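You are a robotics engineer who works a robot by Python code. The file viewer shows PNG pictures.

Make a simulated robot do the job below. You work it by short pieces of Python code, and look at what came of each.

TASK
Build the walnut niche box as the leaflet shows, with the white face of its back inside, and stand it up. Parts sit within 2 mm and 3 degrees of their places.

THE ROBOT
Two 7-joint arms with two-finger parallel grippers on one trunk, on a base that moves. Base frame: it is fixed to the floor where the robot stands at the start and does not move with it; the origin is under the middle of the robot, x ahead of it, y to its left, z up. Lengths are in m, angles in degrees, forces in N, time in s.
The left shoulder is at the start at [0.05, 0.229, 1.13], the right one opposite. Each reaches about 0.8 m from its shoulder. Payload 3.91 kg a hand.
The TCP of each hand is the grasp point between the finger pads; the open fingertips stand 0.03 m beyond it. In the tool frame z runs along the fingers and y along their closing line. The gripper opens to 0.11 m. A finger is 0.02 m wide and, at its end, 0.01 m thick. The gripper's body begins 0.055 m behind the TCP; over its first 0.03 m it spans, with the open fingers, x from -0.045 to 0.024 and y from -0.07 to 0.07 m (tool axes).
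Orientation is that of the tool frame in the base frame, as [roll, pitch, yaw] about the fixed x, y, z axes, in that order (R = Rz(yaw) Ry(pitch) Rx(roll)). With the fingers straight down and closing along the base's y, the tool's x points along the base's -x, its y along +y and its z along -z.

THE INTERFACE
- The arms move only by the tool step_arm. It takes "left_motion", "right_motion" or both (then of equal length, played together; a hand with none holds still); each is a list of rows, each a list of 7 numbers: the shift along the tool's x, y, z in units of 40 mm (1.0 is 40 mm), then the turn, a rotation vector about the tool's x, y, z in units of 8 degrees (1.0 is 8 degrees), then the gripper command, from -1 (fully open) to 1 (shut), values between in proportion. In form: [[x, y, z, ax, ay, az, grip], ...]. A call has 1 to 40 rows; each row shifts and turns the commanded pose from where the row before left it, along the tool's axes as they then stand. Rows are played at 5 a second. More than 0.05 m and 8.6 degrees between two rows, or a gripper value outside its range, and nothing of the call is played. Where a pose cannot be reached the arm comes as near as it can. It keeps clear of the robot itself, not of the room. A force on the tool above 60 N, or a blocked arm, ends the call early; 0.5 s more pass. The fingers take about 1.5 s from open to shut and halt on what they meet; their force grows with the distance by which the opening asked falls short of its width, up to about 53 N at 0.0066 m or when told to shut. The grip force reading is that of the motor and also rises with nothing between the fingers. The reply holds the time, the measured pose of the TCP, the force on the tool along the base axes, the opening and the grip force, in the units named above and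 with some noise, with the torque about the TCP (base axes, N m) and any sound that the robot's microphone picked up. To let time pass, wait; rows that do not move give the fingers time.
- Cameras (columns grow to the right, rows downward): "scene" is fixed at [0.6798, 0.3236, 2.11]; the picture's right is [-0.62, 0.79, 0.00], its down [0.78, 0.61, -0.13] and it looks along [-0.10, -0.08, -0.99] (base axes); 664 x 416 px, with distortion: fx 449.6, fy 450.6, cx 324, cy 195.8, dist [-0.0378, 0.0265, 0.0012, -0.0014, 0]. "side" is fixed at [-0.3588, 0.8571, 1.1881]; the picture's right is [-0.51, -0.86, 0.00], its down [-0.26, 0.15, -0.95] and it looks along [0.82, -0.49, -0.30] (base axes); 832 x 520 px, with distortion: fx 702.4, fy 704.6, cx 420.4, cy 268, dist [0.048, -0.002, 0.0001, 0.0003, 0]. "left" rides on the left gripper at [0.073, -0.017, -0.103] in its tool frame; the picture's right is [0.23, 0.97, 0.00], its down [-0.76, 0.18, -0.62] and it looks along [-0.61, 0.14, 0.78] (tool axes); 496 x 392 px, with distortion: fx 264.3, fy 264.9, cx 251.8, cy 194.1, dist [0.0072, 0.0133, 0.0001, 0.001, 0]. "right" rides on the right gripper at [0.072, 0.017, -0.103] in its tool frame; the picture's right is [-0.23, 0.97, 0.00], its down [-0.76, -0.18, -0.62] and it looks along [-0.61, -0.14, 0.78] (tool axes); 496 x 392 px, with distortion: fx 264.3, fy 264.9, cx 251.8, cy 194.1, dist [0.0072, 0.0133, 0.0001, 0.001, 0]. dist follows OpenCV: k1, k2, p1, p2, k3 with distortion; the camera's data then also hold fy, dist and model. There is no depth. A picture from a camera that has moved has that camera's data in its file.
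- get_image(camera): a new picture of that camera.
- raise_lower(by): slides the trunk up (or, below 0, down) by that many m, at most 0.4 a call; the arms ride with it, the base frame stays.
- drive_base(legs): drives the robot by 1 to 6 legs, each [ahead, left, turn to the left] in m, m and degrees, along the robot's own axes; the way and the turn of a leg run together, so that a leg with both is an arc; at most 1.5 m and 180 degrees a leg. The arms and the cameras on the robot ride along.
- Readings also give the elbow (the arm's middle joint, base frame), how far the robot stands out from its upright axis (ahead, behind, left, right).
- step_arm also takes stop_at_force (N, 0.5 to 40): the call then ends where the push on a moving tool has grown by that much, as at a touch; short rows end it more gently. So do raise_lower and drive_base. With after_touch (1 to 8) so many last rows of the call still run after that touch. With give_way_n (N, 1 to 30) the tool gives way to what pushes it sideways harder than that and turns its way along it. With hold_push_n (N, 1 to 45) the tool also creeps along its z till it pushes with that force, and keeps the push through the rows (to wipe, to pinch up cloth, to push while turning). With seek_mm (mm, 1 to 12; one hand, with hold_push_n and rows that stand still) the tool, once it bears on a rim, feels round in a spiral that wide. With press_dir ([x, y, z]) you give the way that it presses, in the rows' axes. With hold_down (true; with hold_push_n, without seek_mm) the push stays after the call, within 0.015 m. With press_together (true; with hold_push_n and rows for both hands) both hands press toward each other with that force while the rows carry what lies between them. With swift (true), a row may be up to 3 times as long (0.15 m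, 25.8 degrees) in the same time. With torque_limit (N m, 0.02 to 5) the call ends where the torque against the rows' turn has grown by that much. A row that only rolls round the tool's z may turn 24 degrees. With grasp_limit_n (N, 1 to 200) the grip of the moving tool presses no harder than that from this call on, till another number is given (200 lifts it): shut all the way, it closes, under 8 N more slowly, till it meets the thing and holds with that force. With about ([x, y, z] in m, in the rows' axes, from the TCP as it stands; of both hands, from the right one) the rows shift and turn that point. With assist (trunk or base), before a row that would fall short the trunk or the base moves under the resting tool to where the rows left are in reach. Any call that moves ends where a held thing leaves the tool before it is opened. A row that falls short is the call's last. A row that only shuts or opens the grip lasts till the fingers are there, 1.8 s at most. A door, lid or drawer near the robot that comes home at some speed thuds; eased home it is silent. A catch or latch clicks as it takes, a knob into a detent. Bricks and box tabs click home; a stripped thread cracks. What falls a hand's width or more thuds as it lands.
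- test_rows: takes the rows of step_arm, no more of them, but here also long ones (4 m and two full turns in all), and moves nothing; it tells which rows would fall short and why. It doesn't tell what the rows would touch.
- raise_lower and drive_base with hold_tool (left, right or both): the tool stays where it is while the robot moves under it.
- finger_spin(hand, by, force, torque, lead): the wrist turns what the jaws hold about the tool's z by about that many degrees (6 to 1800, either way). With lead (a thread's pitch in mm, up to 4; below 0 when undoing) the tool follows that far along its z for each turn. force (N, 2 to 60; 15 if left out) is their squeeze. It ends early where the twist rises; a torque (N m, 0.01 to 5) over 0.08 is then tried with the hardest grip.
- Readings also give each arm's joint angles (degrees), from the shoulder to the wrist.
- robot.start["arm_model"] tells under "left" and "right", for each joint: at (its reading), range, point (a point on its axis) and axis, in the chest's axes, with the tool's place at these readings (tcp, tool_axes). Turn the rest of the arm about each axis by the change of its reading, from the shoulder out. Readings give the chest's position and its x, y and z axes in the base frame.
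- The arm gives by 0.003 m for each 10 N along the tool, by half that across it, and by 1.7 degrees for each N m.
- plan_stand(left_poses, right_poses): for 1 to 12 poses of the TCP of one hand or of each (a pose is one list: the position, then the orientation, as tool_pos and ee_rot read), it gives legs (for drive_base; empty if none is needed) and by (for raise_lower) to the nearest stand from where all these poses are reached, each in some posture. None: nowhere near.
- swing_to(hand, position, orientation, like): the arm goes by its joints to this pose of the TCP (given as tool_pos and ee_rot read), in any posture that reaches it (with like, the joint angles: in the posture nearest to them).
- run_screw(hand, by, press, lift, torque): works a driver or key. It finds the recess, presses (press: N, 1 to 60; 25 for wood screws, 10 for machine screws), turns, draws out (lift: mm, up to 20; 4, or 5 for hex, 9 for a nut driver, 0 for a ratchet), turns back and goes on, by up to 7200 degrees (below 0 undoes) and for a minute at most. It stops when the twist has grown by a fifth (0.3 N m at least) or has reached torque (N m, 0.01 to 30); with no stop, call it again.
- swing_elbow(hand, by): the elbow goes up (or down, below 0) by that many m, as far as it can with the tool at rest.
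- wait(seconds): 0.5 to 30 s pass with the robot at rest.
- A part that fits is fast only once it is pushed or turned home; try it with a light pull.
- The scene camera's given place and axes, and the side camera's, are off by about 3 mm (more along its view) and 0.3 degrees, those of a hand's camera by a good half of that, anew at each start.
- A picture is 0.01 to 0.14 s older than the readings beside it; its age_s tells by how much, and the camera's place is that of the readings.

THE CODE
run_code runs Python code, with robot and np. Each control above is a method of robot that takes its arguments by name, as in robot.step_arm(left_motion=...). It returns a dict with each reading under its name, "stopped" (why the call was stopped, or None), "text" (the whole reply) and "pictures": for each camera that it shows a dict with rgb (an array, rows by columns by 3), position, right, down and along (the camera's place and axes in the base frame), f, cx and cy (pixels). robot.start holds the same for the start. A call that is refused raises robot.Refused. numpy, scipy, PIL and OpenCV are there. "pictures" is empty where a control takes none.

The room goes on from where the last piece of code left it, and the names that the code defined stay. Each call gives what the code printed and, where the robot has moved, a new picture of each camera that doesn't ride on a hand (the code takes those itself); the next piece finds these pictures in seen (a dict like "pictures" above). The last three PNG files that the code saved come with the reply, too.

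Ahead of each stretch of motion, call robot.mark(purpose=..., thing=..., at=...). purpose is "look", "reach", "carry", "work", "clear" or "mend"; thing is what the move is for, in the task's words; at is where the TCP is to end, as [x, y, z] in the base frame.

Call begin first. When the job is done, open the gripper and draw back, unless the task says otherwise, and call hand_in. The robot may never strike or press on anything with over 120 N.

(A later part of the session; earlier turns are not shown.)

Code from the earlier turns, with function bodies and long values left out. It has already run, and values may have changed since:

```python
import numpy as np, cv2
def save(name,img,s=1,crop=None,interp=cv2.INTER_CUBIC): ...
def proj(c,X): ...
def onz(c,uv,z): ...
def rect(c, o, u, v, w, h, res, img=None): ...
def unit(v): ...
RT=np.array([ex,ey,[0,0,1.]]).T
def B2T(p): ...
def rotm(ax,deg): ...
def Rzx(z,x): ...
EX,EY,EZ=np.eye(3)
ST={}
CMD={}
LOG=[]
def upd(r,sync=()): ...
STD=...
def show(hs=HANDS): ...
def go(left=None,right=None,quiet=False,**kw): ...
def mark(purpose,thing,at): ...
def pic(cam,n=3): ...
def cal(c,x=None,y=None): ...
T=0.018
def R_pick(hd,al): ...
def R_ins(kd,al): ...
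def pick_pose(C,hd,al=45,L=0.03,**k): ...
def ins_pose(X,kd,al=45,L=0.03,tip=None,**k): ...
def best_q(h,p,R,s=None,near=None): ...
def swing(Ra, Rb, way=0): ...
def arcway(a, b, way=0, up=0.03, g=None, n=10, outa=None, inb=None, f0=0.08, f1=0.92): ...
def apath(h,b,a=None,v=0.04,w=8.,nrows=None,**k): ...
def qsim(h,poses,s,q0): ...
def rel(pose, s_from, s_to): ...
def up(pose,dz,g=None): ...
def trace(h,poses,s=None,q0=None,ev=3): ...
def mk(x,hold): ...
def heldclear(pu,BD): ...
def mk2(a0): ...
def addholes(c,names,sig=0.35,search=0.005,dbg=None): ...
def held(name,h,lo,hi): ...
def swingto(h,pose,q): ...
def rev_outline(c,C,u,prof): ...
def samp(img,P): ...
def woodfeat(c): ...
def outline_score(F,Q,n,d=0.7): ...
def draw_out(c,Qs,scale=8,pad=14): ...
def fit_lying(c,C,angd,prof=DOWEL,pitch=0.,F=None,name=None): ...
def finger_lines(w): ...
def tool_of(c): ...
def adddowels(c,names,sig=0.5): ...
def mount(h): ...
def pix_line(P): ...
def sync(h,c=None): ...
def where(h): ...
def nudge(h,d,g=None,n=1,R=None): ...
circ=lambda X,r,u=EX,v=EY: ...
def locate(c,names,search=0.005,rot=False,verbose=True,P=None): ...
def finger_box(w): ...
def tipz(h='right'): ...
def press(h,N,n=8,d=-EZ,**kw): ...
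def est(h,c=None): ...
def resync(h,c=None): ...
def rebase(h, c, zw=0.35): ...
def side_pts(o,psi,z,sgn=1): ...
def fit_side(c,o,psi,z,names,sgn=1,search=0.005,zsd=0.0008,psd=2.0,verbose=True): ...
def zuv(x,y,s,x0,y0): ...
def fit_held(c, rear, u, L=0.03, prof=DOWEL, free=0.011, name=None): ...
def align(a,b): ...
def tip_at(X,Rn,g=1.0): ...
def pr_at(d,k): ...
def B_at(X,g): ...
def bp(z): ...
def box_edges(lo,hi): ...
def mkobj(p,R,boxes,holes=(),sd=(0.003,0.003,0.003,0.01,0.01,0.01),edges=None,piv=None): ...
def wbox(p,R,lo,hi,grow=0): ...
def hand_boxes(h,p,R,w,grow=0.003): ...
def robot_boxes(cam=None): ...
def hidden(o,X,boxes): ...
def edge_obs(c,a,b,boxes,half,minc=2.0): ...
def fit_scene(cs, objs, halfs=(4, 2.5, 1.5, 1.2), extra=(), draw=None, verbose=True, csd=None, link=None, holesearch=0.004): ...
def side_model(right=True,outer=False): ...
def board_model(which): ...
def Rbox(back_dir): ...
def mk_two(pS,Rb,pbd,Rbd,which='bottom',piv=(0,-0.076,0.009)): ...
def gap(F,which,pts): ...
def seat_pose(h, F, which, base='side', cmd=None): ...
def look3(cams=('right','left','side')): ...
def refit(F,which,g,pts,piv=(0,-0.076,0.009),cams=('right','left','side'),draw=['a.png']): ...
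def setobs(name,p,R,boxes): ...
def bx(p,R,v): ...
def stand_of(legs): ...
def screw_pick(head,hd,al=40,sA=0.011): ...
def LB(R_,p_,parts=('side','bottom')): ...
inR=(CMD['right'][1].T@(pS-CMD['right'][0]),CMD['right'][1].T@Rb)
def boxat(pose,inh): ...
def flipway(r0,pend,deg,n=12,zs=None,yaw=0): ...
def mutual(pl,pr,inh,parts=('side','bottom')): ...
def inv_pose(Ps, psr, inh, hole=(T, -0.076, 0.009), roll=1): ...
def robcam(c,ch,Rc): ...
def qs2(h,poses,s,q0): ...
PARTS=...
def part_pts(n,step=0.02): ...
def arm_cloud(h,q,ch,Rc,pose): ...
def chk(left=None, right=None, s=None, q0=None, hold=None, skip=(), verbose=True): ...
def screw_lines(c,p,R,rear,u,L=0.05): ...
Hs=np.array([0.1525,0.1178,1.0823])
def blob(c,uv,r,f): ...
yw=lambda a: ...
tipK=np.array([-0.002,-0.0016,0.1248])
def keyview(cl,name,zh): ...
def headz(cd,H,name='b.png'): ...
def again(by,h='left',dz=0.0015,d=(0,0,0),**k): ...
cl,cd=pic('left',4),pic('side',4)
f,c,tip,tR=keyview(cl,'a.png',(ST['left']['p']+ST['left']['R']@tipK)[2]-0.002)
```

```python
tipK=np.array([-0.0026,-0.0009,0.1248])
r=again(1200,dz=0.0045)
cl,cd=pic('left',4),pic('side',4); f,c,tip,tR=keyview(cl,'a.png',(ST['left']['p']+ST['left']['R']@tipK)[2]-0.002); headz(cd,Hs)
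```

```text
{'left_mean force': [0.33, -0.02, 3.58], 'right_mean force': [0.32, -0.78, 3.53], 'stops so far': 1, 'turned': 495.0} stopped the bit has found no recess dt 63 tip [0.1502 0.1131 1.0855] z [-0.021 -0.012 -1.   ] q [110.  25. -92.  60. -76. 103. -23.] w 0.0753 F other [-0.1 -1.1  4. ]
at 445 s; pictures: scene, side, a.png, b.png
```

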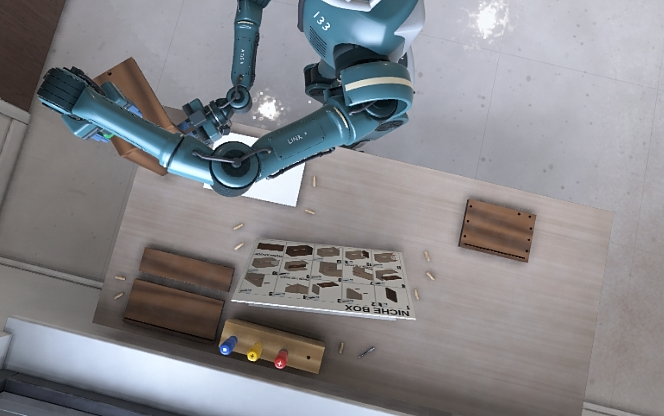

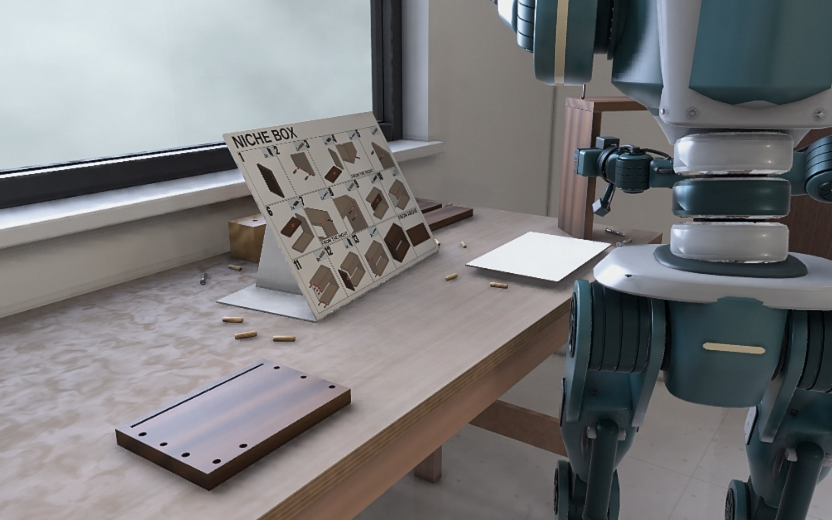

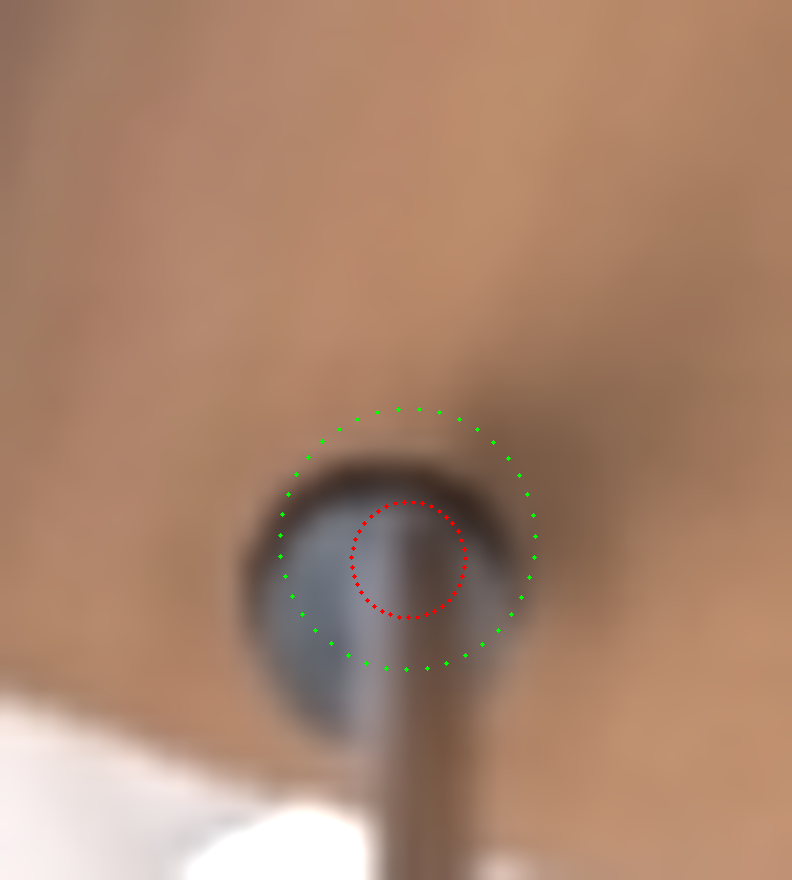

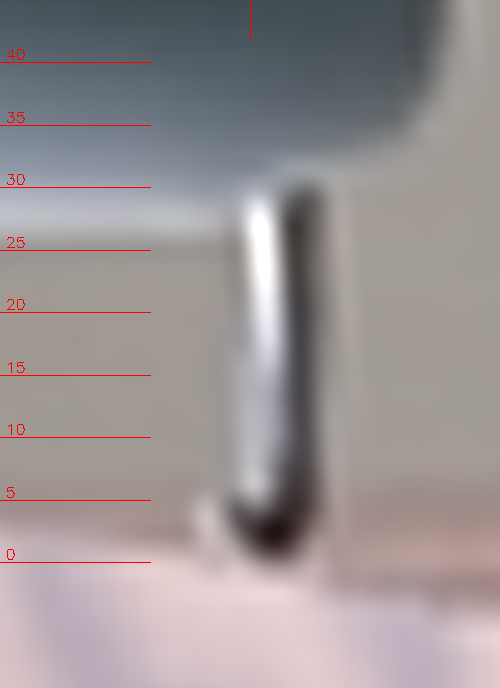

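```python
hd=onz(c,f(385,620),tip[2]); d=hd-tip; print(d)
r=again(900,dz=0.0045,d=d)
cl,cd=pic('left',4),pic('side',4); f,c,tip,tR=keyview(cl,'a.png',(ST['left']['p']+ST['left']['R']@tipK)[2]-0.002); headz(cd,Hs)
print(r['text'][-400:])
```

```text
[0.0018 0.0017 0.    ]
{'stops so far': 1, 'turned': 137.0} stopped None dt 60 tip [0.1518 0.1165 1.0883] z [-0.007  0.036 -0.999] q [ 108.   23.  -88.   56.  -80.  108. -136.] w 0.0753 F other [-0.6 -0.7  1.6]
: 52.8
right_joint angles: [43.1, -1.3, -81.9, 78.2, -50.0, -53.9, 93.2]
right_elbow: [0.2454, -0.2521, 0.9998]
trunk travel left (down, up): [-0.445, 0.058]
robot x, y, heading: [0.1947, 0.0785, -43.6]
stands out: [0.624, 0.295, 0.393, 0.295]
chest position: [0.1932, 0.076, 1.2234]
chest axes: [[0.7277, -0.6859, 0.0002], [0.6859, 0.7277, 0.0002], [-0.0003, 0.0, 1.0]]
stops so far: 1
turned: 137.0
at 506 s; pictures: scene, side, a.png, b.png
```

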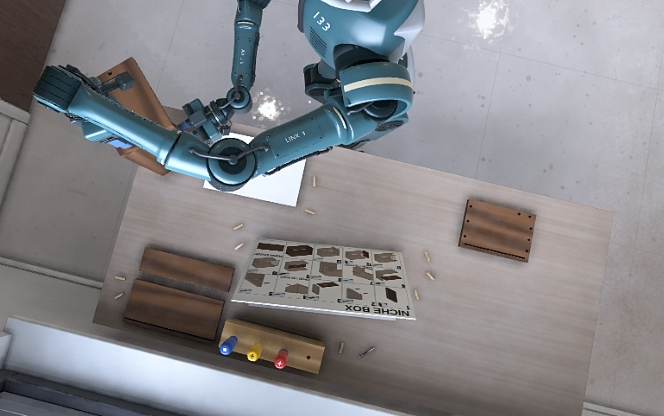

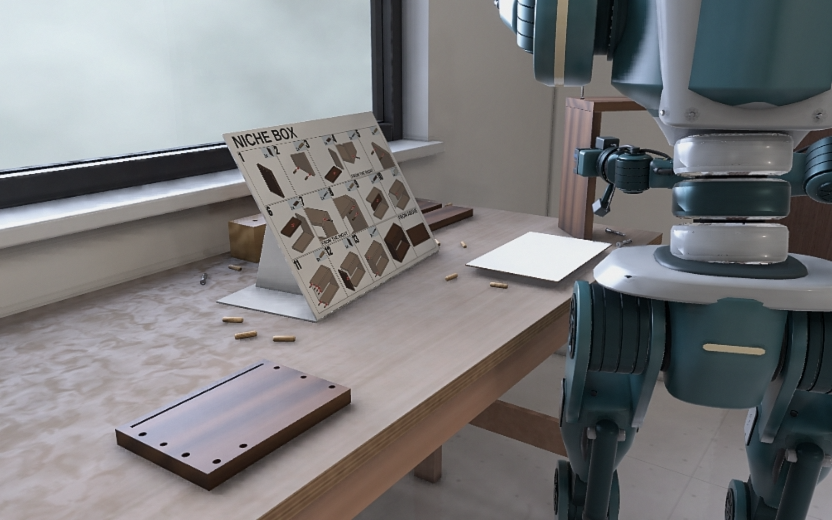

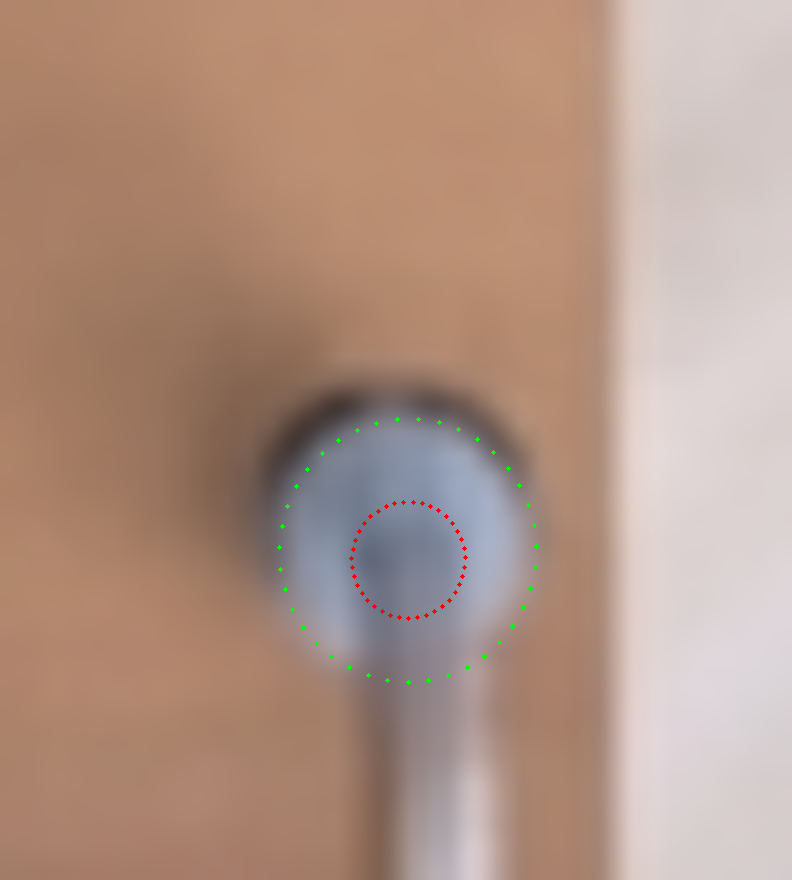

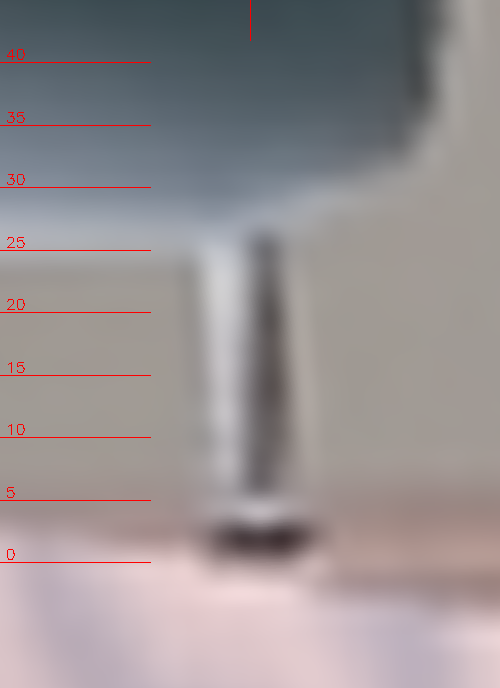

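```python
r=again(720,dz=0.001)
cl,cd=pic('left',4),pic('side',4); f,c,tip,tR=keyview(cl,'a.png',(ST['left']['p']+ST['left']['R']@tipK)[2]-0.002); headz(cd,Hs)
print(r['text'][-200:]); show()
```

```text
{'stops so far': 1, 'turned': 375.0} stopped None dt 60 tip [0.1524 0.115  1.0839] z [-0.002  0.041 -0.999] q [ 107.   22.  -88.   56.  -80.  108. -141.] w 0.0753 F other [-0.3 -1.1  3.5]
6]
stands out: [0.625, 0.295, 0.391, 0.295]
chest position: [0.1934, 0.075, 1.2268]
chest axes: [[0.7277, -0.6859, 0.0002], [0.6859, 0.7277, 0.0002], [-0.0003, 0.0, 1.0]]
stops so far: 1
turned: 375.0
t 566.9 stopped None chest [-0.2287  0.5739  1.2268] head -68.2 {'stops so far': 1, 'turned': 375.0}
  left p [0.1523 0.1126 1.2087] z [-0.002  0.041 -0.999] x [-0.429  0.902  0.038] err mm [0. 0. 0.] deg [0. 0. 0.]
     F [ 0.6 -0.7 -0.3] M [-0.02 -0.01  0.  ] w 0.0753 gf 52.4 q [ 107.   22.  -88.   56.  -80.  108. -141.] el [0.199 0.396 1.316]
  right p [0.1149 0.1523 0.9774] z [ 0.707 -0.707  0.014] x [ 0.008 -0.011 -1.   ] err mm [-0.1 -0.1  3.2] deg [-0.6 -0.5 -0.2]
     F [-0.3 -1.1  3.5] M [ 0.07 -0.21 -0.08] w 0.018 gf 53.0 q [ 43.  -1. -82.  78. -50. -54.  93.] el [-0.317  0.256  0.999]
at 567 s; pictures: scene, side, a.png, b.png
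```

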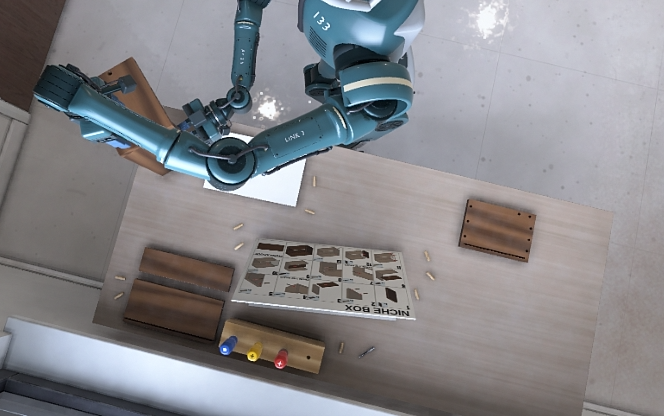

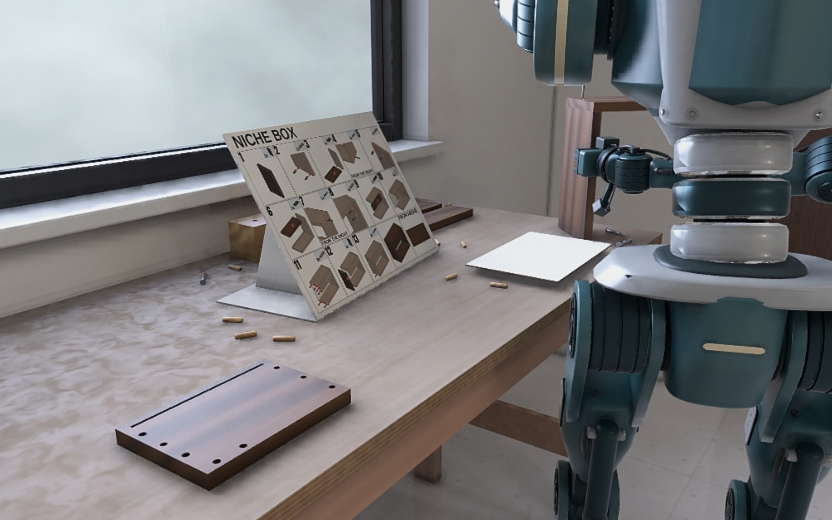

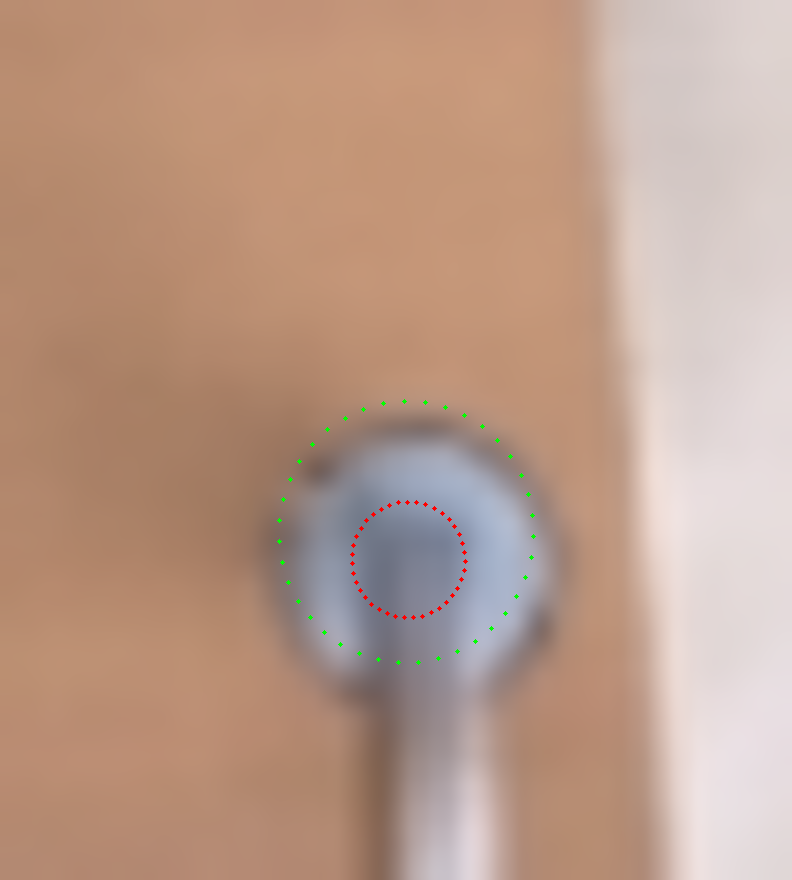

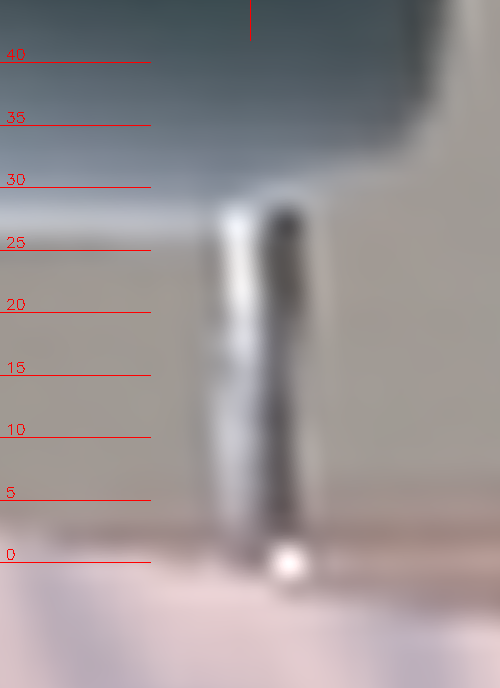

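```python
r=again(200,dz=0.002,d=onz(c,f(420,570),tip[2]-0.002)*[1,1,0]-tip*[1,1,0])
cl,cd=pic('left',4),pic('side',4); f,c,tip,tR=keyview(cl,'a.png',1.082)
print(r['text'][:300],'...',r['text'][-300:]); show()
```

```text
{'stops so far': 1, 'turned': 95.0} stopped the bit has left its recess dt 21 tip [0.1452 0.1055 1.0776] z [ 0.002 -0.037 -0.999] q [112.  24. -98.  61. -73.  99.  19.] w 0.0766 F other [-3.6  0.6  3.9]
time_s: 588.5
left_tool_pos: [0.7279, -0.1914, 1.2024]
left_ee_rot: [180.0, -2.1, -61.4]
left_force: [3.7, 0.2, -1.1]
left_wrist_torque: [0.08, -0.41, 2.03]
left_grip_width: 0.0766
left_grip_force: 52.7
left_joint angles: [112.0, 24.1, -98.1, 61.3, -73.4, 98.6, 19.2]
left_elbow: [0.6557, 0.1001, 1.3 ... : [-0.446, 0.057]
robot x, y, heading: [0.1949, 0.0785, -43.6]
stands out: [0.669, 0.295, 0.404, 0.295]
chest position: [0.1936, 0.0747, 1.2264]
chest axes: [[0.7276, -0.686, -0.0001], [0.686, 0.7276, 0.0003], [-0.0002, -0.0002, 1.0]]
stops so far: 1
turned: 95.0
stopped: the bit has left its recess
t 588.5 stopped the bit has left its recess chest [-0.2286  0.5736  1.2264] head -68.2 {'stops so far': 1, 'turned': 95.0}
  left p [0.1442 0.1074 1.2024] z [ 0.002 -0.037 -0.999] x [ 0.065 -0.997  0.037] err mm [0. 0. 0.] deg [0. 0. 0.]
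     F [ 3.4 -1.4 -1.1] M [-0.1  -0.41  2.03] w 0.0766 gf 52.7 q [112.  24. -98.  61. -73.  99.  19.] el [0.201 0.402 1.327]
  right p [0.1114 0.1518 0.9768] z [ 0.658 -0.753  0.011] x [ 0.011 -0.004 -1.   ] err mm [-3.6 -0.6  2.6] deg [-0.2 -0.7 -4.1]
     F [-3.6  0.6  3.9] M [ 0.41 -0.3  -2.06] w 0.0242 gf 53.2 q [ 42.  -3. -81.  77. -50. -58.  92.] el [-0.311  0.264  1.   ]
at 589 s; pictures: scene, side, a.png
```

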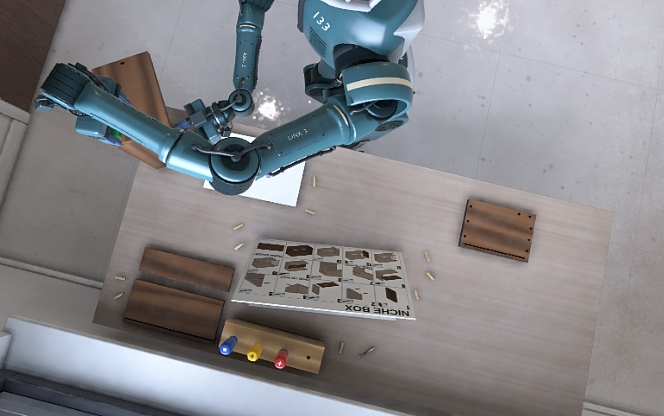

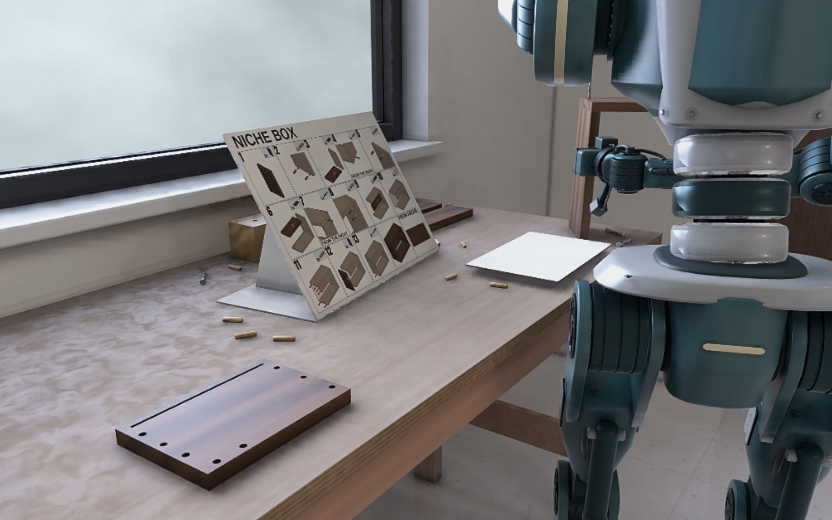

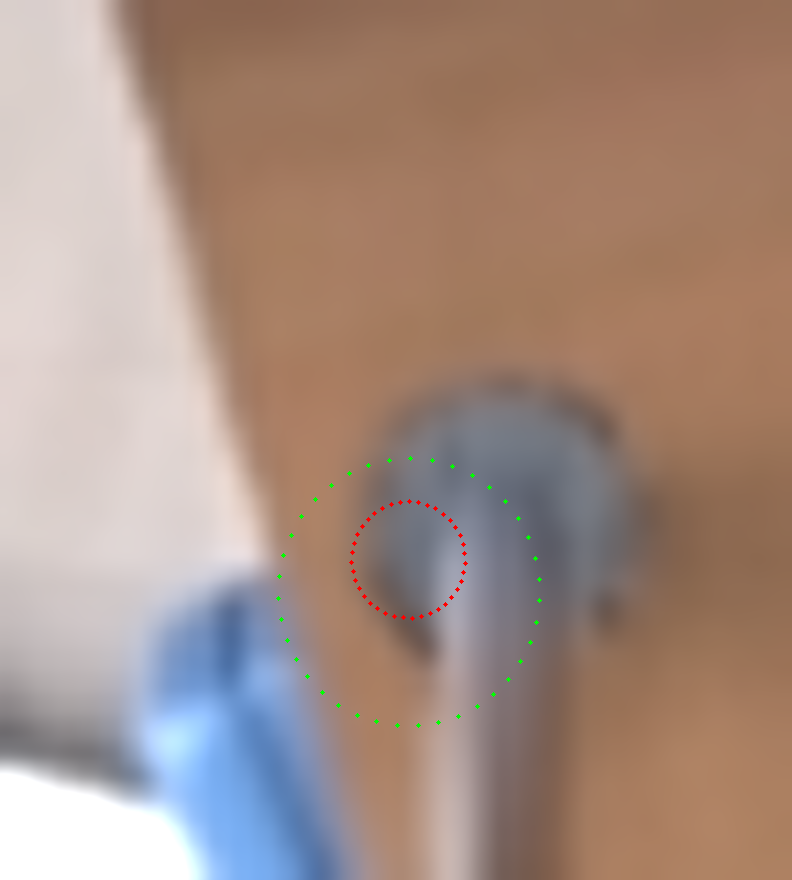

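```python
cr,cs=pic('right'),pic('scene')
pe,Re=boxat((ST['right']['p'],ST['right']['R']),inR); Q=rotm(EZ,-9); pv=ST['right']['p']
Lm=mkobj(pv+Q@(pe-pv),Q@Re,[PARTS['side'],PARTS['bottom']],holes=[((T,-0.065,0.191),(1,0,0),0.005)],piv=(T,-0.076,0.009),sd=(0.004,0.004,0.001,0.01,0.01,0.05))
F,cc=fit_scene([cl,cr,cd,cs],{'L':Lm},halfs=(8,6,4,2.5,1.5),draw=[None,None,None,'b.png'])
print(bx(*F['L'],(T,-0.076,0.009)),F['L'][1].round(3),np.degrees(np.arctan2(-F['L'][1][1,1],-F['L'][1][0,1])))
p,R,_=CMD['left']; tip=p+R@tipK
PL=[]
for fr in (0.3,0.65,0.9,1,1,1):
    Rn=rotm(EZ,19*fr)@R; PL.append((tip+fr*np.array([0.004,0.004,0])-Rn@tipK,Rn,1.))
mark('work','screw',PL[-1][0])
go(left=PL); show('right')
```

```text
L moved [ 5.8 -6.5  0.9] [ 1.01 -0.17  0.28] sd [0.5 0.5 0.5] [0.12 0.08 0.07]
 cams [('left', [-0.2, 1.1, -0.7]), ('right', [0.4, -0.5, 0.3]), ('side', [-0.5, 0.0, -0.5]), ('scene', [-0.0, -0.6, 0.3])]
 fits [('left', 'L', 25, 0.2), ('right', 'L', 38, 0.2), ('side', 'L', 34, 0.7), ('scene', 'L', 11, 0.1)]
[0.142  0.1019 1.0816] [[-0.014 -0.532 -0.847]
 [-0.012  0.847 -0.532]
 [ 1.     0.003 -0.018]] -57.86760880662908
t 589.9 stopped None chest [-0.2287  0.5741  1.2269] head -68.2 {'left_mean force': [5.26, 3.51, 1.65], 'right_mean force': [-4.28, -4.16, 4.5], "left joints allow a turn about the tool's z of": [200.0, -140.0], 'stops so far': 1}
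  left p [0.1481 0.1127 1.2032] z [ 0.031 -0.03  -0.999] x [ 0.326 -0.945  0.038] err mm [0.4 1.7 0.8] deg [ 0.3 -1.1 -3.7]
     F [5.9 2.1 2. ] M [ 0.16 -0.77  0.07] w 0.0765 gf 53.3 q [113.  25. -99.  63. -74.  98.  35.] el [0.209 0.405 1.338]
t 589.9 stopped None chest [-0.2287  0.5741  1.2269] head -68.2 {'left_mean force': [5.26, 3.51, 1.65], 'right_mean force': [-4.28, -4.16, 4.5], "left joints allow a turn about the tool's z of": [200.0, -140.0], 'stops so far': 1}
  right p [0.1133 0.1511 0.9782] z [ 0.697 -0.717  0.006] x [ 0.019  0.01  -1.   ] err mm [-1.7 -1.3  4. ] deg [ 0.6 -1.1 -1. ]
     F [-5.7 -2.3  6.1] M [ 0.65 -0.48 -0.33] w 0.0177 gf 53.2 q [ 43.  -1. -81.  78. -50. -54.  94.] el [-0.317  0.254  1.002]
at 590 s; pictures: scene, side, b.png
```

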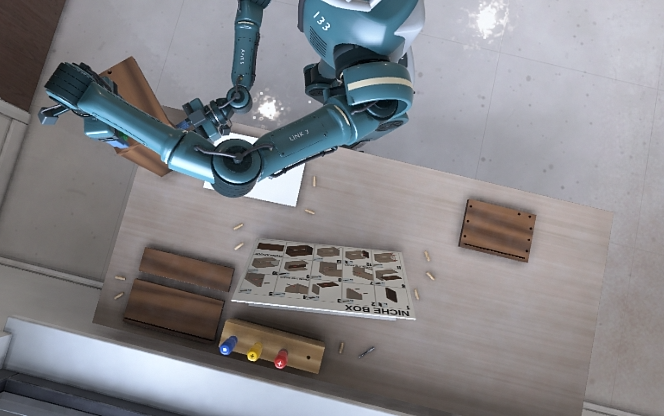

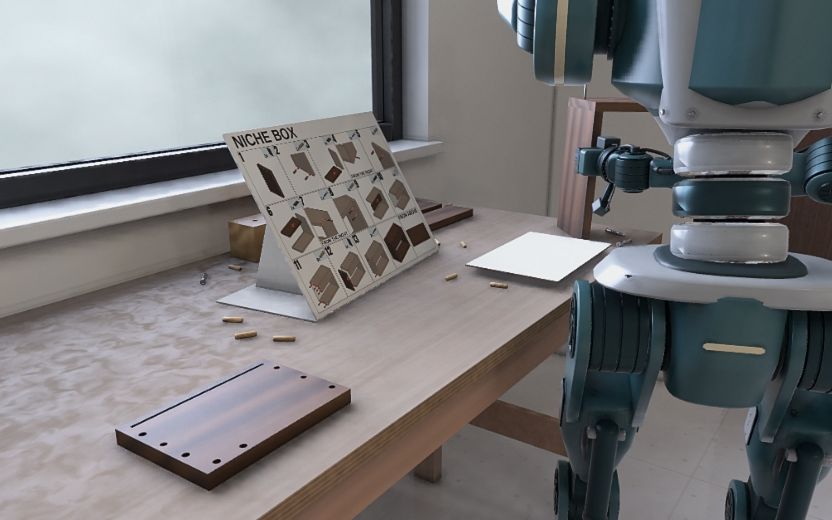

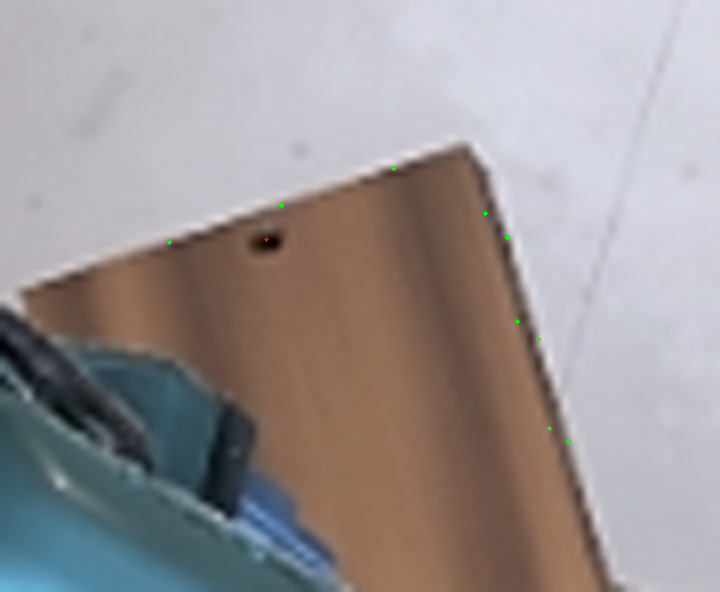

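```python
p,R,_=CMD['left']; d=np.array([0.004,0.0025,0])
PL=[(p+d*0.7+EZ*0.001,R,1.),(p+d+EZ*0.005,R,1.),(p+d+EZ*0.014,R,1.),(p+d+EZ*0.028,R,1.),(p+d+EZ*0.035,R,1.)]
mark('clear','screw',PL[-1][0])
go(left=PL+[PL[-1]]*2); show('right')
cl,cd,cr,cs=pic('left',5),pic('side',5),pic('right'),pic('scene')
save('a.png',cl['rgb'],8,crop=(170,40,340,220)); headz(cd,Hs)
```

```text
t 591.4 stopped None chest [-0.2286  0.574   1.2269] head -68.2 {'left_mean force': [0.27, 0.26, -0.49], 'right_mean force': [0.04, 1.23, 4.12], "left joints allow a turn about the tool's z of": [200.0, -140.0], 'stops so far': 1}
  left p [0.1484 0.1141 1.2362] z [ 0.003 -0.036 -0.999] x [ 0.318 -0.948  0.035] err mm [-3.2  0.6 -1.2] deg [-0.1  0.5 -4.2]
     F [ 0.  -0.2 -0.5] M [ 0.01 -0.    0.03] w 0.0765 gf 53.3 q [115.  24. -98.  59. -72. 102.  32.] el [0.199 0.402 1.35 ]
t 591.4 stopped None chest [-0.2286  0.574   1.2269] head -68.2 {'left_mean force': [0.27, 0.26, -0.49], 'right_mean force': [0.04, 1.23, 4.12], "left joints allow a turn about the tool's z of": [200.0, -140.0], 'stops so far': 1}
  right p [0.1158 0.1525 0.9765] z [ 0.705 -0.709  0.007] x [ 0.009 -0.001 -1.   ] err mm [0.8 0.1 2.3] deg [-0.  -0.5 -0.4]
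     F [0.3 1.2 4.1] M [ 0.37 -0.2  -0.17] w 0.0176 gf 53.1 q [ 43.  -2. -82.  78. -50. -54.  93.] el [-0.317  0.254  1.002]
at 591 s; pictures: scene, side, a.png, b.png
```

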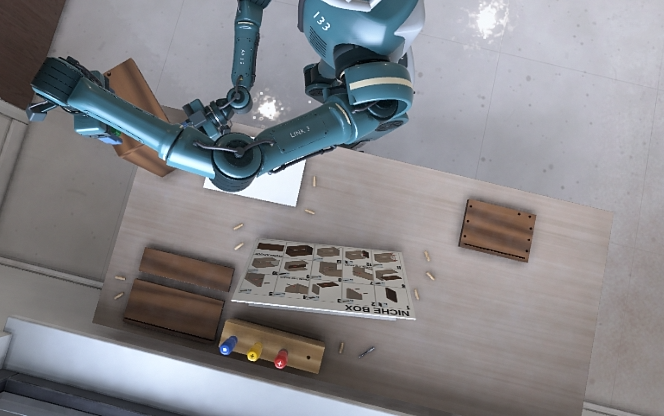

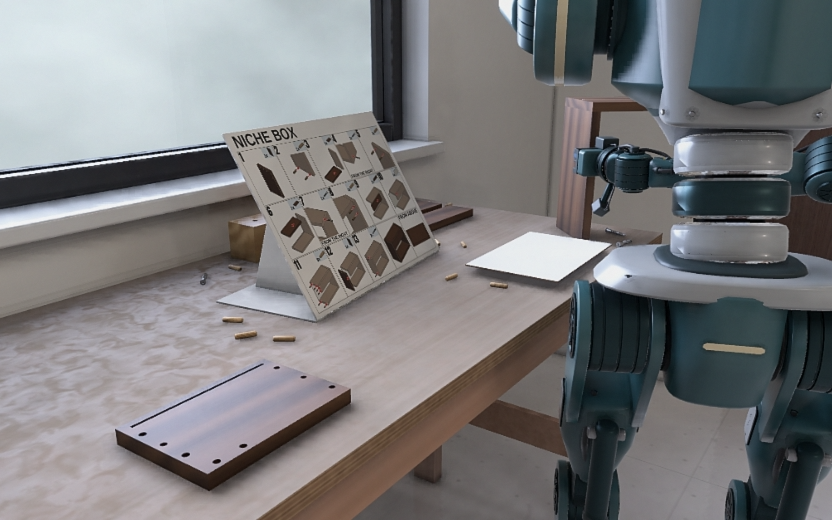

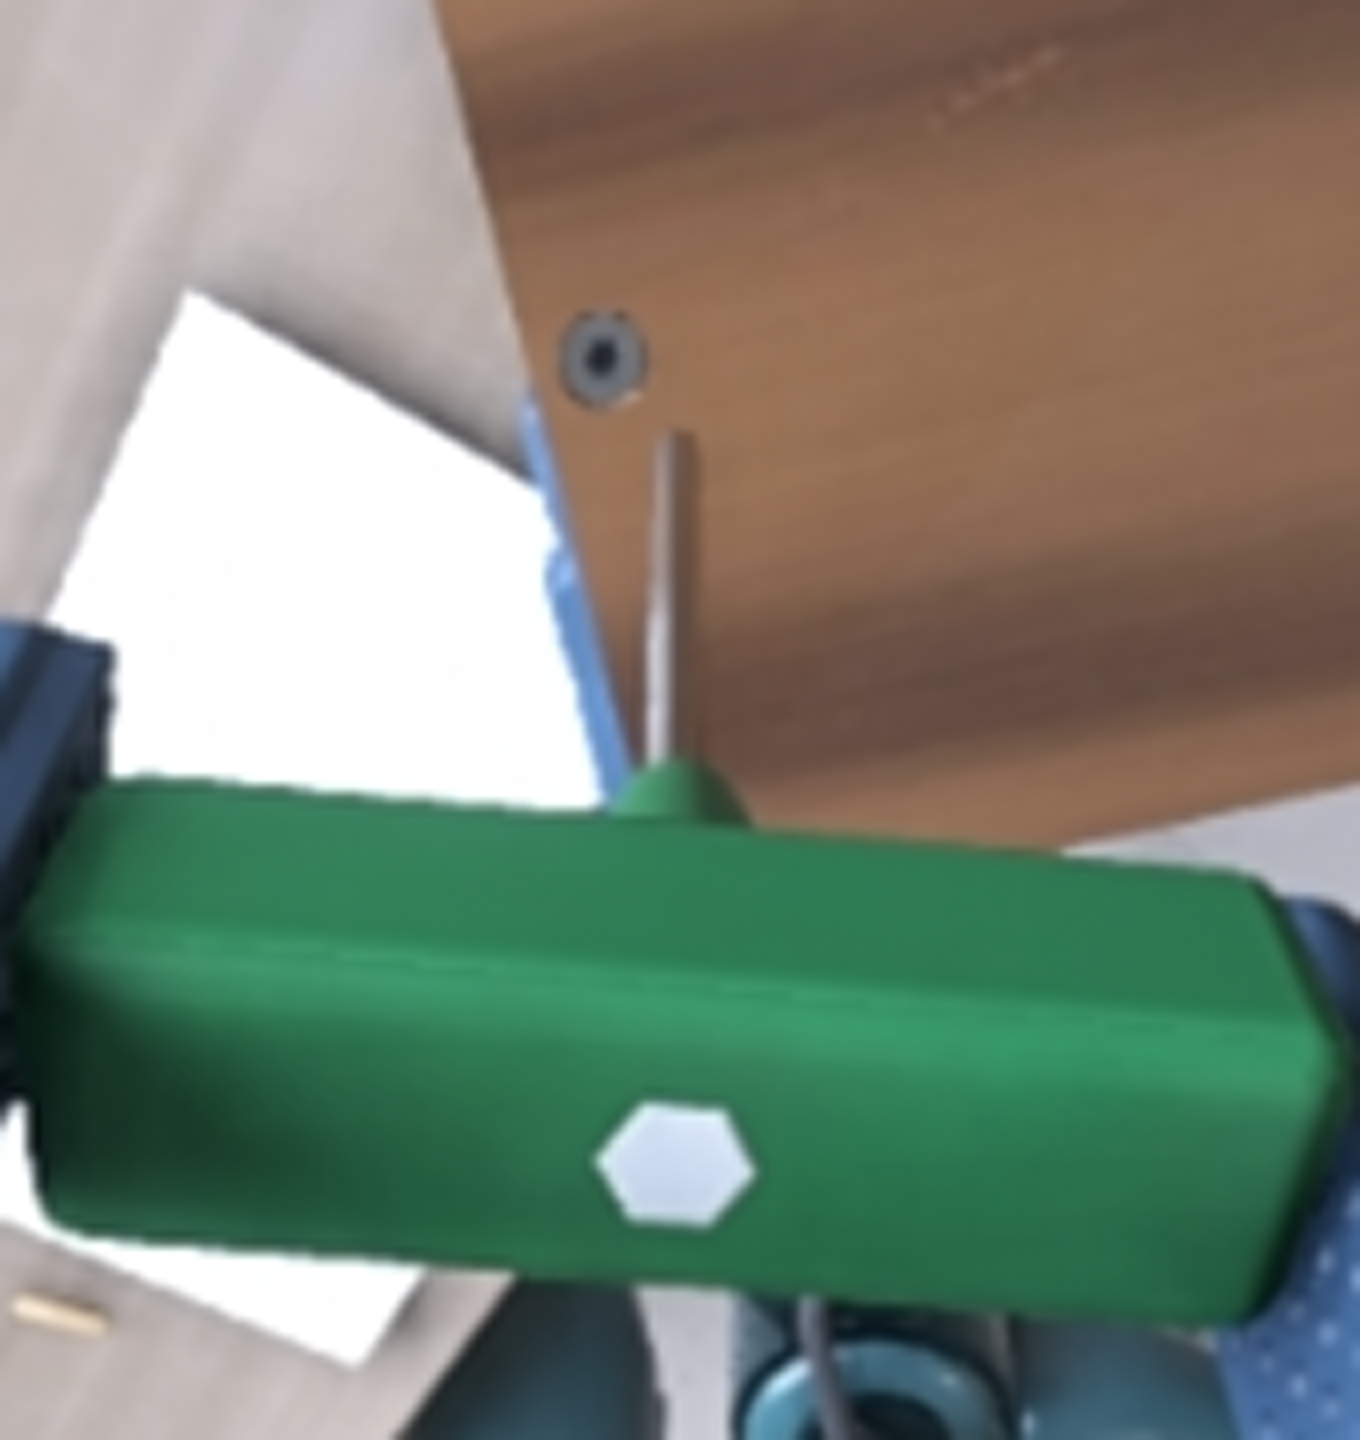

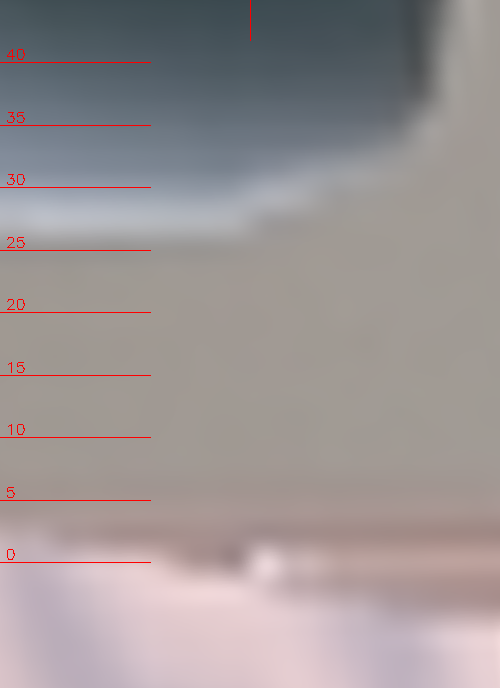

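```python
for L_ in LOG:
    if L_['time_s']<125:
        f=lambda h:np.round(np.array(L_.get(h+'_mean force',L_[h+'_force']))@RT,1).tolist()
        print(L_['time_s'],'L',B2T(L_['left_tool_pos']).round(4).tolist(),f('left'),L_['left_grip_width'],'| R',B2T(L_['right_tool_pos']).round(4).tolist(),f('right'),L_['right_grip_width'],L_['stopped'] and L_['stopped'][:30],L_.get('sound',''))
```

```text
0.0 L [-0.024, 0.5249, 1.1471] [0.2, 0.0, -0.5] 0.1098 | R [-0.1942, 0.1919, 1.0691] [0.2, -0.5, -0.2] 0.11 None 
2.5 L [0.1195, 0.7607, 0.9704] [-0.2, -0.7, 0.1] 0.104 | R [-0.1942, 0.1919, 1.0691] [0.9, 0.2, 0.1] 0.11 None 
4.5 L [0.202, 0.8277, 0.836] [-0.4, -0.0, -0.1] 0.1001 | R [-0.1942, 0.1919, 1.0691] [-0.3, -0.6, 0.9] 0.11 None 
6.9 L [0.0885, 0.8221, 0.8366] [2.1, 0.2, 1.2] 0.1001 | R [-0.1942, 0.1919, 1.0691] [0.2, 0.0, -1.1] 0.11 None 
7.9 L [0.0533, 0.8112, 0.8373] [2.3, 1.0, 1.3] 0.1001 | R [-0.1942, 0.1919, 1.069] [-0.1, 0.0, 0.6] 0.11 None 
16.7 L [-0.078, 0.8549, 0.8096] [-0.4, -0.8, -0.1] 0.0607 | R [-0.1942, 0.1919, 1.0691] [-0.1, -0.2, 0.4] 0.11 None 
18.0 L [-0.038, 0.7983, 0.811] [0.0, 0.1, -0.4] 0.0397 | R [-0.1942, 0.1919, 1.0691] [-0.1, 0.7, 0.3] 0.11 None 
19.1 L [-0.0392, 0.7981, 0.8086] [0.2, -0.2, -0.3] 0.0178 | R [-0.194, 0.1919, 1.0691] [-0.0, 0.1, -0.1] 0.11 None 
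20.9 L [-0.0401, 0.7989, 0.9085] [-0.3, -0.5, -3.9] 0.0178 | R [-0.1947, 0.1906, 1.1679] [0.2, 1.0, 0.0] 0.11 None 
27.8 L [0.09, 0.6001, 1.1113] [0.1, -0.4, -4.5] 0.0178 | R [-0.1943, 0.1904, 1.1691] [0.1, 0.0, 0.8] 0.11 None 
33.5 L [0.1978, 0.2516, 1.1102] [-0.4, 0.7, -4.8] 0.0178 | R [0.1547, -0.2429, 1.1692] [0.3, 0.4, 0.3] 0.11 None 
37.0 L [0.198, 0.2513, 1.1097] [-1.2, -0.5, -4.2] 0.0178 | R [0.2786, -0.097, 0.9626] [-0.2, -0.2, 0.1] 0.11 None 
38.4 L [0.1982, 0.2513, 1.1101] [0.4, 0.4, -4.2] 0.0178 | R [0.1884, 0.0117, 0.8905] [0.3, -0.1, 0.0] 0.0303 None 
38.9 L [0.1981, 0.2513, 1.1101] [-0.0, -0.0, -4.0] 0.0178 | R [0.1889, 0.0115, 0.891] [-0.1, -0.0, -0.1] 0.0303 None 
39.4 L [0.1981, 0.2513, 1.1101] [-0.2, -0.1, -4.0] 0.0178 | R [0.1894, 0.0109, 0.8902] [-0.3, -0.5, -0.3] 0.0303 None 
39.9 L [0.1981, 0.2513, 1.1101] [-0.1, -0.2, -4.6] 0.0178 | R [0.1893, 0.011, 0.8902] [-0.1, 0.3, -0.2] 0.0303 None 
40.5 L [0.1981, 0.2513, 1.1101] [-0.1, -0.0, -4.4] 0.0178 | R [0.1893, 0.011, 0.8902] [0.0, 0.1, -0.2] 0.0303 None 
42.4 L [0.1981, 0.2513, 1.1101] [0.1, 0.2, -4.2] 0.0178 | R [0.1951, 0.0157, 0.8313] [-0.2, 0.3, 0.0] 0.0215 None 
43.1 L [0.1981, 0.2512, 1.1102] [0.1, 0.5, -4.9] 0.0178 | R [0.198, 0.017, 0.8295] [-0.1, -0.4, 0.6] 0.0159 None 
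44.3 L [0.1981, 0.2513, 1.1101] [-0.0, -0.2, -4.3] 0.0178 | R [0.1982, 0.0172, 0.8294] [-0.0, 0.0, -0.0] 0.0063 None 
49.2 L [0.1981, 0.2513, 1.1102] [-0.1, 0.2, -3.9] 0.0178 | R [0.3468, 0.0511, 0.872] [0.1, 0.0, -0.5] 0.0063 None 
51.9 L [0.198, 0.2513, 1.1102] [0.3, 0.3, -4.2] 0.0178 | R [0.3467, 0.0518, 0.8545] [-0.8, -0.1, -0.3] 0.0063 stopped in row 11 (right hand) 
53.7 L [0.1964, 0.2508, 1.1115] [-0.2, 0.1, -4.4] 0.0178 | R [0.3486, 0.0512, 0.846] [-4.9, -4.4, 15.7] 0.0063 None 
54.2 L [0.1964, 0.2508, 1.1116] [0.0, 0.3, -4.4] 0.0178 | R [0.3487, 0.0514, 0.8458] [-6.6, -5.6, 23.4] 0.0063 None 
55.1 L [0.1983, 0.2519, 1.1106] [0.1, 0.3, -4.0] 0.0178 | R [0.349, 0.0516, 0.8459] [-3.5, -4.1, 11.9] 0.0063 None 
56.0 L [0.1981, 0.2515, 1.1116] [0.2, 0.0, -4.0] 0.0178 | R [0.3506, 0.0522, 0.8456] [-0.5, -0.0, -0.7] 0.0063 None 
56.8 L [0.198, 0.2515, 1.1115] [0.1, -0.1, -4.2] 0.0178 | R [0.3485, 0.0522, 0.8471] [-0.2, -0.3, -0.6] 0.0217 None 
61.5 L [0.1979, 0.2515, 1.1114] [-0.4, 0.1, -3.8] 0.0178 | R [0.1149, 0.1313, 0.8803] [-0.2, -0.1, -0.7] 0.0217 None 
62.8 L [0.1977, 0.2514, 1.1115] [-0.1, -0.2, -3.6] 0.0178 | R [0.1192, 0.13, 0.8274] [-0.4, -0.4, 1.1] 0.0173 None 
63.6 L [0.1979, 0.2514, 1.1113] [-0.1, 0.1, -4.1] 0.0178 | R [0.1196, 0.1299, 0.8274] [-0.4, 0.2, 1.5] 0.0059 None 
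68.1 L [0.1979, 0.2514, 1.1114] [-0.3, -0.2, -4.8] 0.0178 | R [0.2618, 0.0528, 0.871] [0.1, 0.1, -0.5] 0.0059 None 
70.2 L [0.1979, 0.2512, 1.1114] [-0.3, -0.1, -3.8] 0.0178 | R [0.2607, 0.0518, 0.8554] [-0.7, -1.4, 2.6] 0.0059 None 
71.8 L [0.1973, 0.2532, 1.1104] [-0.2, -0.2, -4.4] 0.0178 | R [0.2615, 0.0509, 0.8495] [0.2, -1.1, 13.8] 0.0059 None 
72.9 L [0.1968, 0.2532, 1.1107] [0.0, 0.2, -4.6] 0.0178 | R [0.2622, 0.0516, 0.8469] [1.1, -0.1, 20.1] 0.0063 None 
75.5 L [0.1981, 0.2521, 1.1112] [0.1, 0.0, -3.9] 0.0178 | R [0.2682, 0.0614, 0.8715] [0.3, -0.7, -0.3] 0.0 None 
77.4 L [0.196, 0.252, 1.1117] [0.4, 0.3, -4.0] 0.0178 | R [0.2685, 0.0604, 0.8629] [-0.9, -2.4, 28.9] 0.0 None 
80.8 L [0.3167, 0.0699, 1.0843] [0.2, -0.3, -4.2] 0.0178 | R [0.2211, 0.0036, 0.8752] [0.1, -0.3, 0.0] 0.0697 None 
82.9 L [0.3149, 0.0716, 1.0731] [-0.2, -0.1, 3.0] 0.0178 | R [0.2207, 0.0034, 0.8753] [-0.1, -0.3, 0.3] 0.0697 None 
85.6 L [0.3145, 0.0711, 1.0649] [-2.1, 0.9, 40.1] 0.0178 | R [0.2176, 0.0027, 0.8758] [-0.0, -0.2, -0.2] 0.0697 None 
86.7 L [0.3153, 0.0688, 1.0604] [-1.8, 1.6, 44.4] 0.0179 | R [0.2173, 0.0026, 0.8763] [0.3, -0.4, 0.0] 0.0697 None 
91.8 L [0.3174, 0.0701, 1.0594] [-1.3, 0.7, 3.6] 0.0176 | R [0.1942, 0.0707, 0.9092] [0.9, 0.1, -0.3] 0.0502 None 
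93.9 L [0.3174, 0.0697, 1.0594] [-1.5, -0.6, 4.4] 0.0176 | R [0.2675, 0.07, 0.908] [1.5, 2.6, -0.2] 0.018 None 
96.0 L [0.3135, 0.0704, 1.0552] [-1.2, 3.8, 37.3] 0.0176 | R [0.267, 0.0697, 0.9028] [-4.6, -4.9, 31.8] 0.018 None 
97.1 L [0.3176, 0.0697, 1.0567] [1.6, -2.3, -2.2] 0.0176 | R [0.2686, 0.0698, 0.903] [-2.4, 1.1, -0.4] 0.018 None 
100.7 L [0.2196, 0.2995, 1.1394] [-0.3, 0.4, 0.0] 0.0308 | R [0.2699, 0.0687, 0.9268] [-0.2, 0.2, -7.5] 0.018 None 
107.8 L [0.1956, 0.0894, 0.8851] [-0.1, -0.2, -0.1] 0.0308 | R [0.2708, -0.1797, 1.0294] [-0.0, -0.0, -7.6] 0.018 None 
109.8 L [0.195, 0.087, 0.8319] [0.4, -0.2, 1.5] 0.0182 | R [0.2707, -0.1799, 1.0292] [-0.1, -0.1, -7.1] 0.018 None 
110.8 L [0.1955, 0.088, 0.8316] [-0.4, -1.2, 0.8] 0.0054 | R [0.2707, -0.1798, 1.0293] [-0.0, -0.1, -7.5] 0.018 None 
114.3 L [0.2049, 0.2796, 1.1963] [0.3, -0.0, 1.2] 0.0054 | R [0.2707, -0.1798, 1.0293] [0.4, 0.8, -7.9] 0.018 None 
123.3 L [0.2763, 0.2796, 1.1944] [-0.1, 0.3, 0.3] 0.0054 | R [-0.0702, -0.027, 1.0289] [0.0, 0.0, -7.5] 0.018 stopped in leg 1: the robot wa
at 591 s; pictures: none, as the robot has not moved
```

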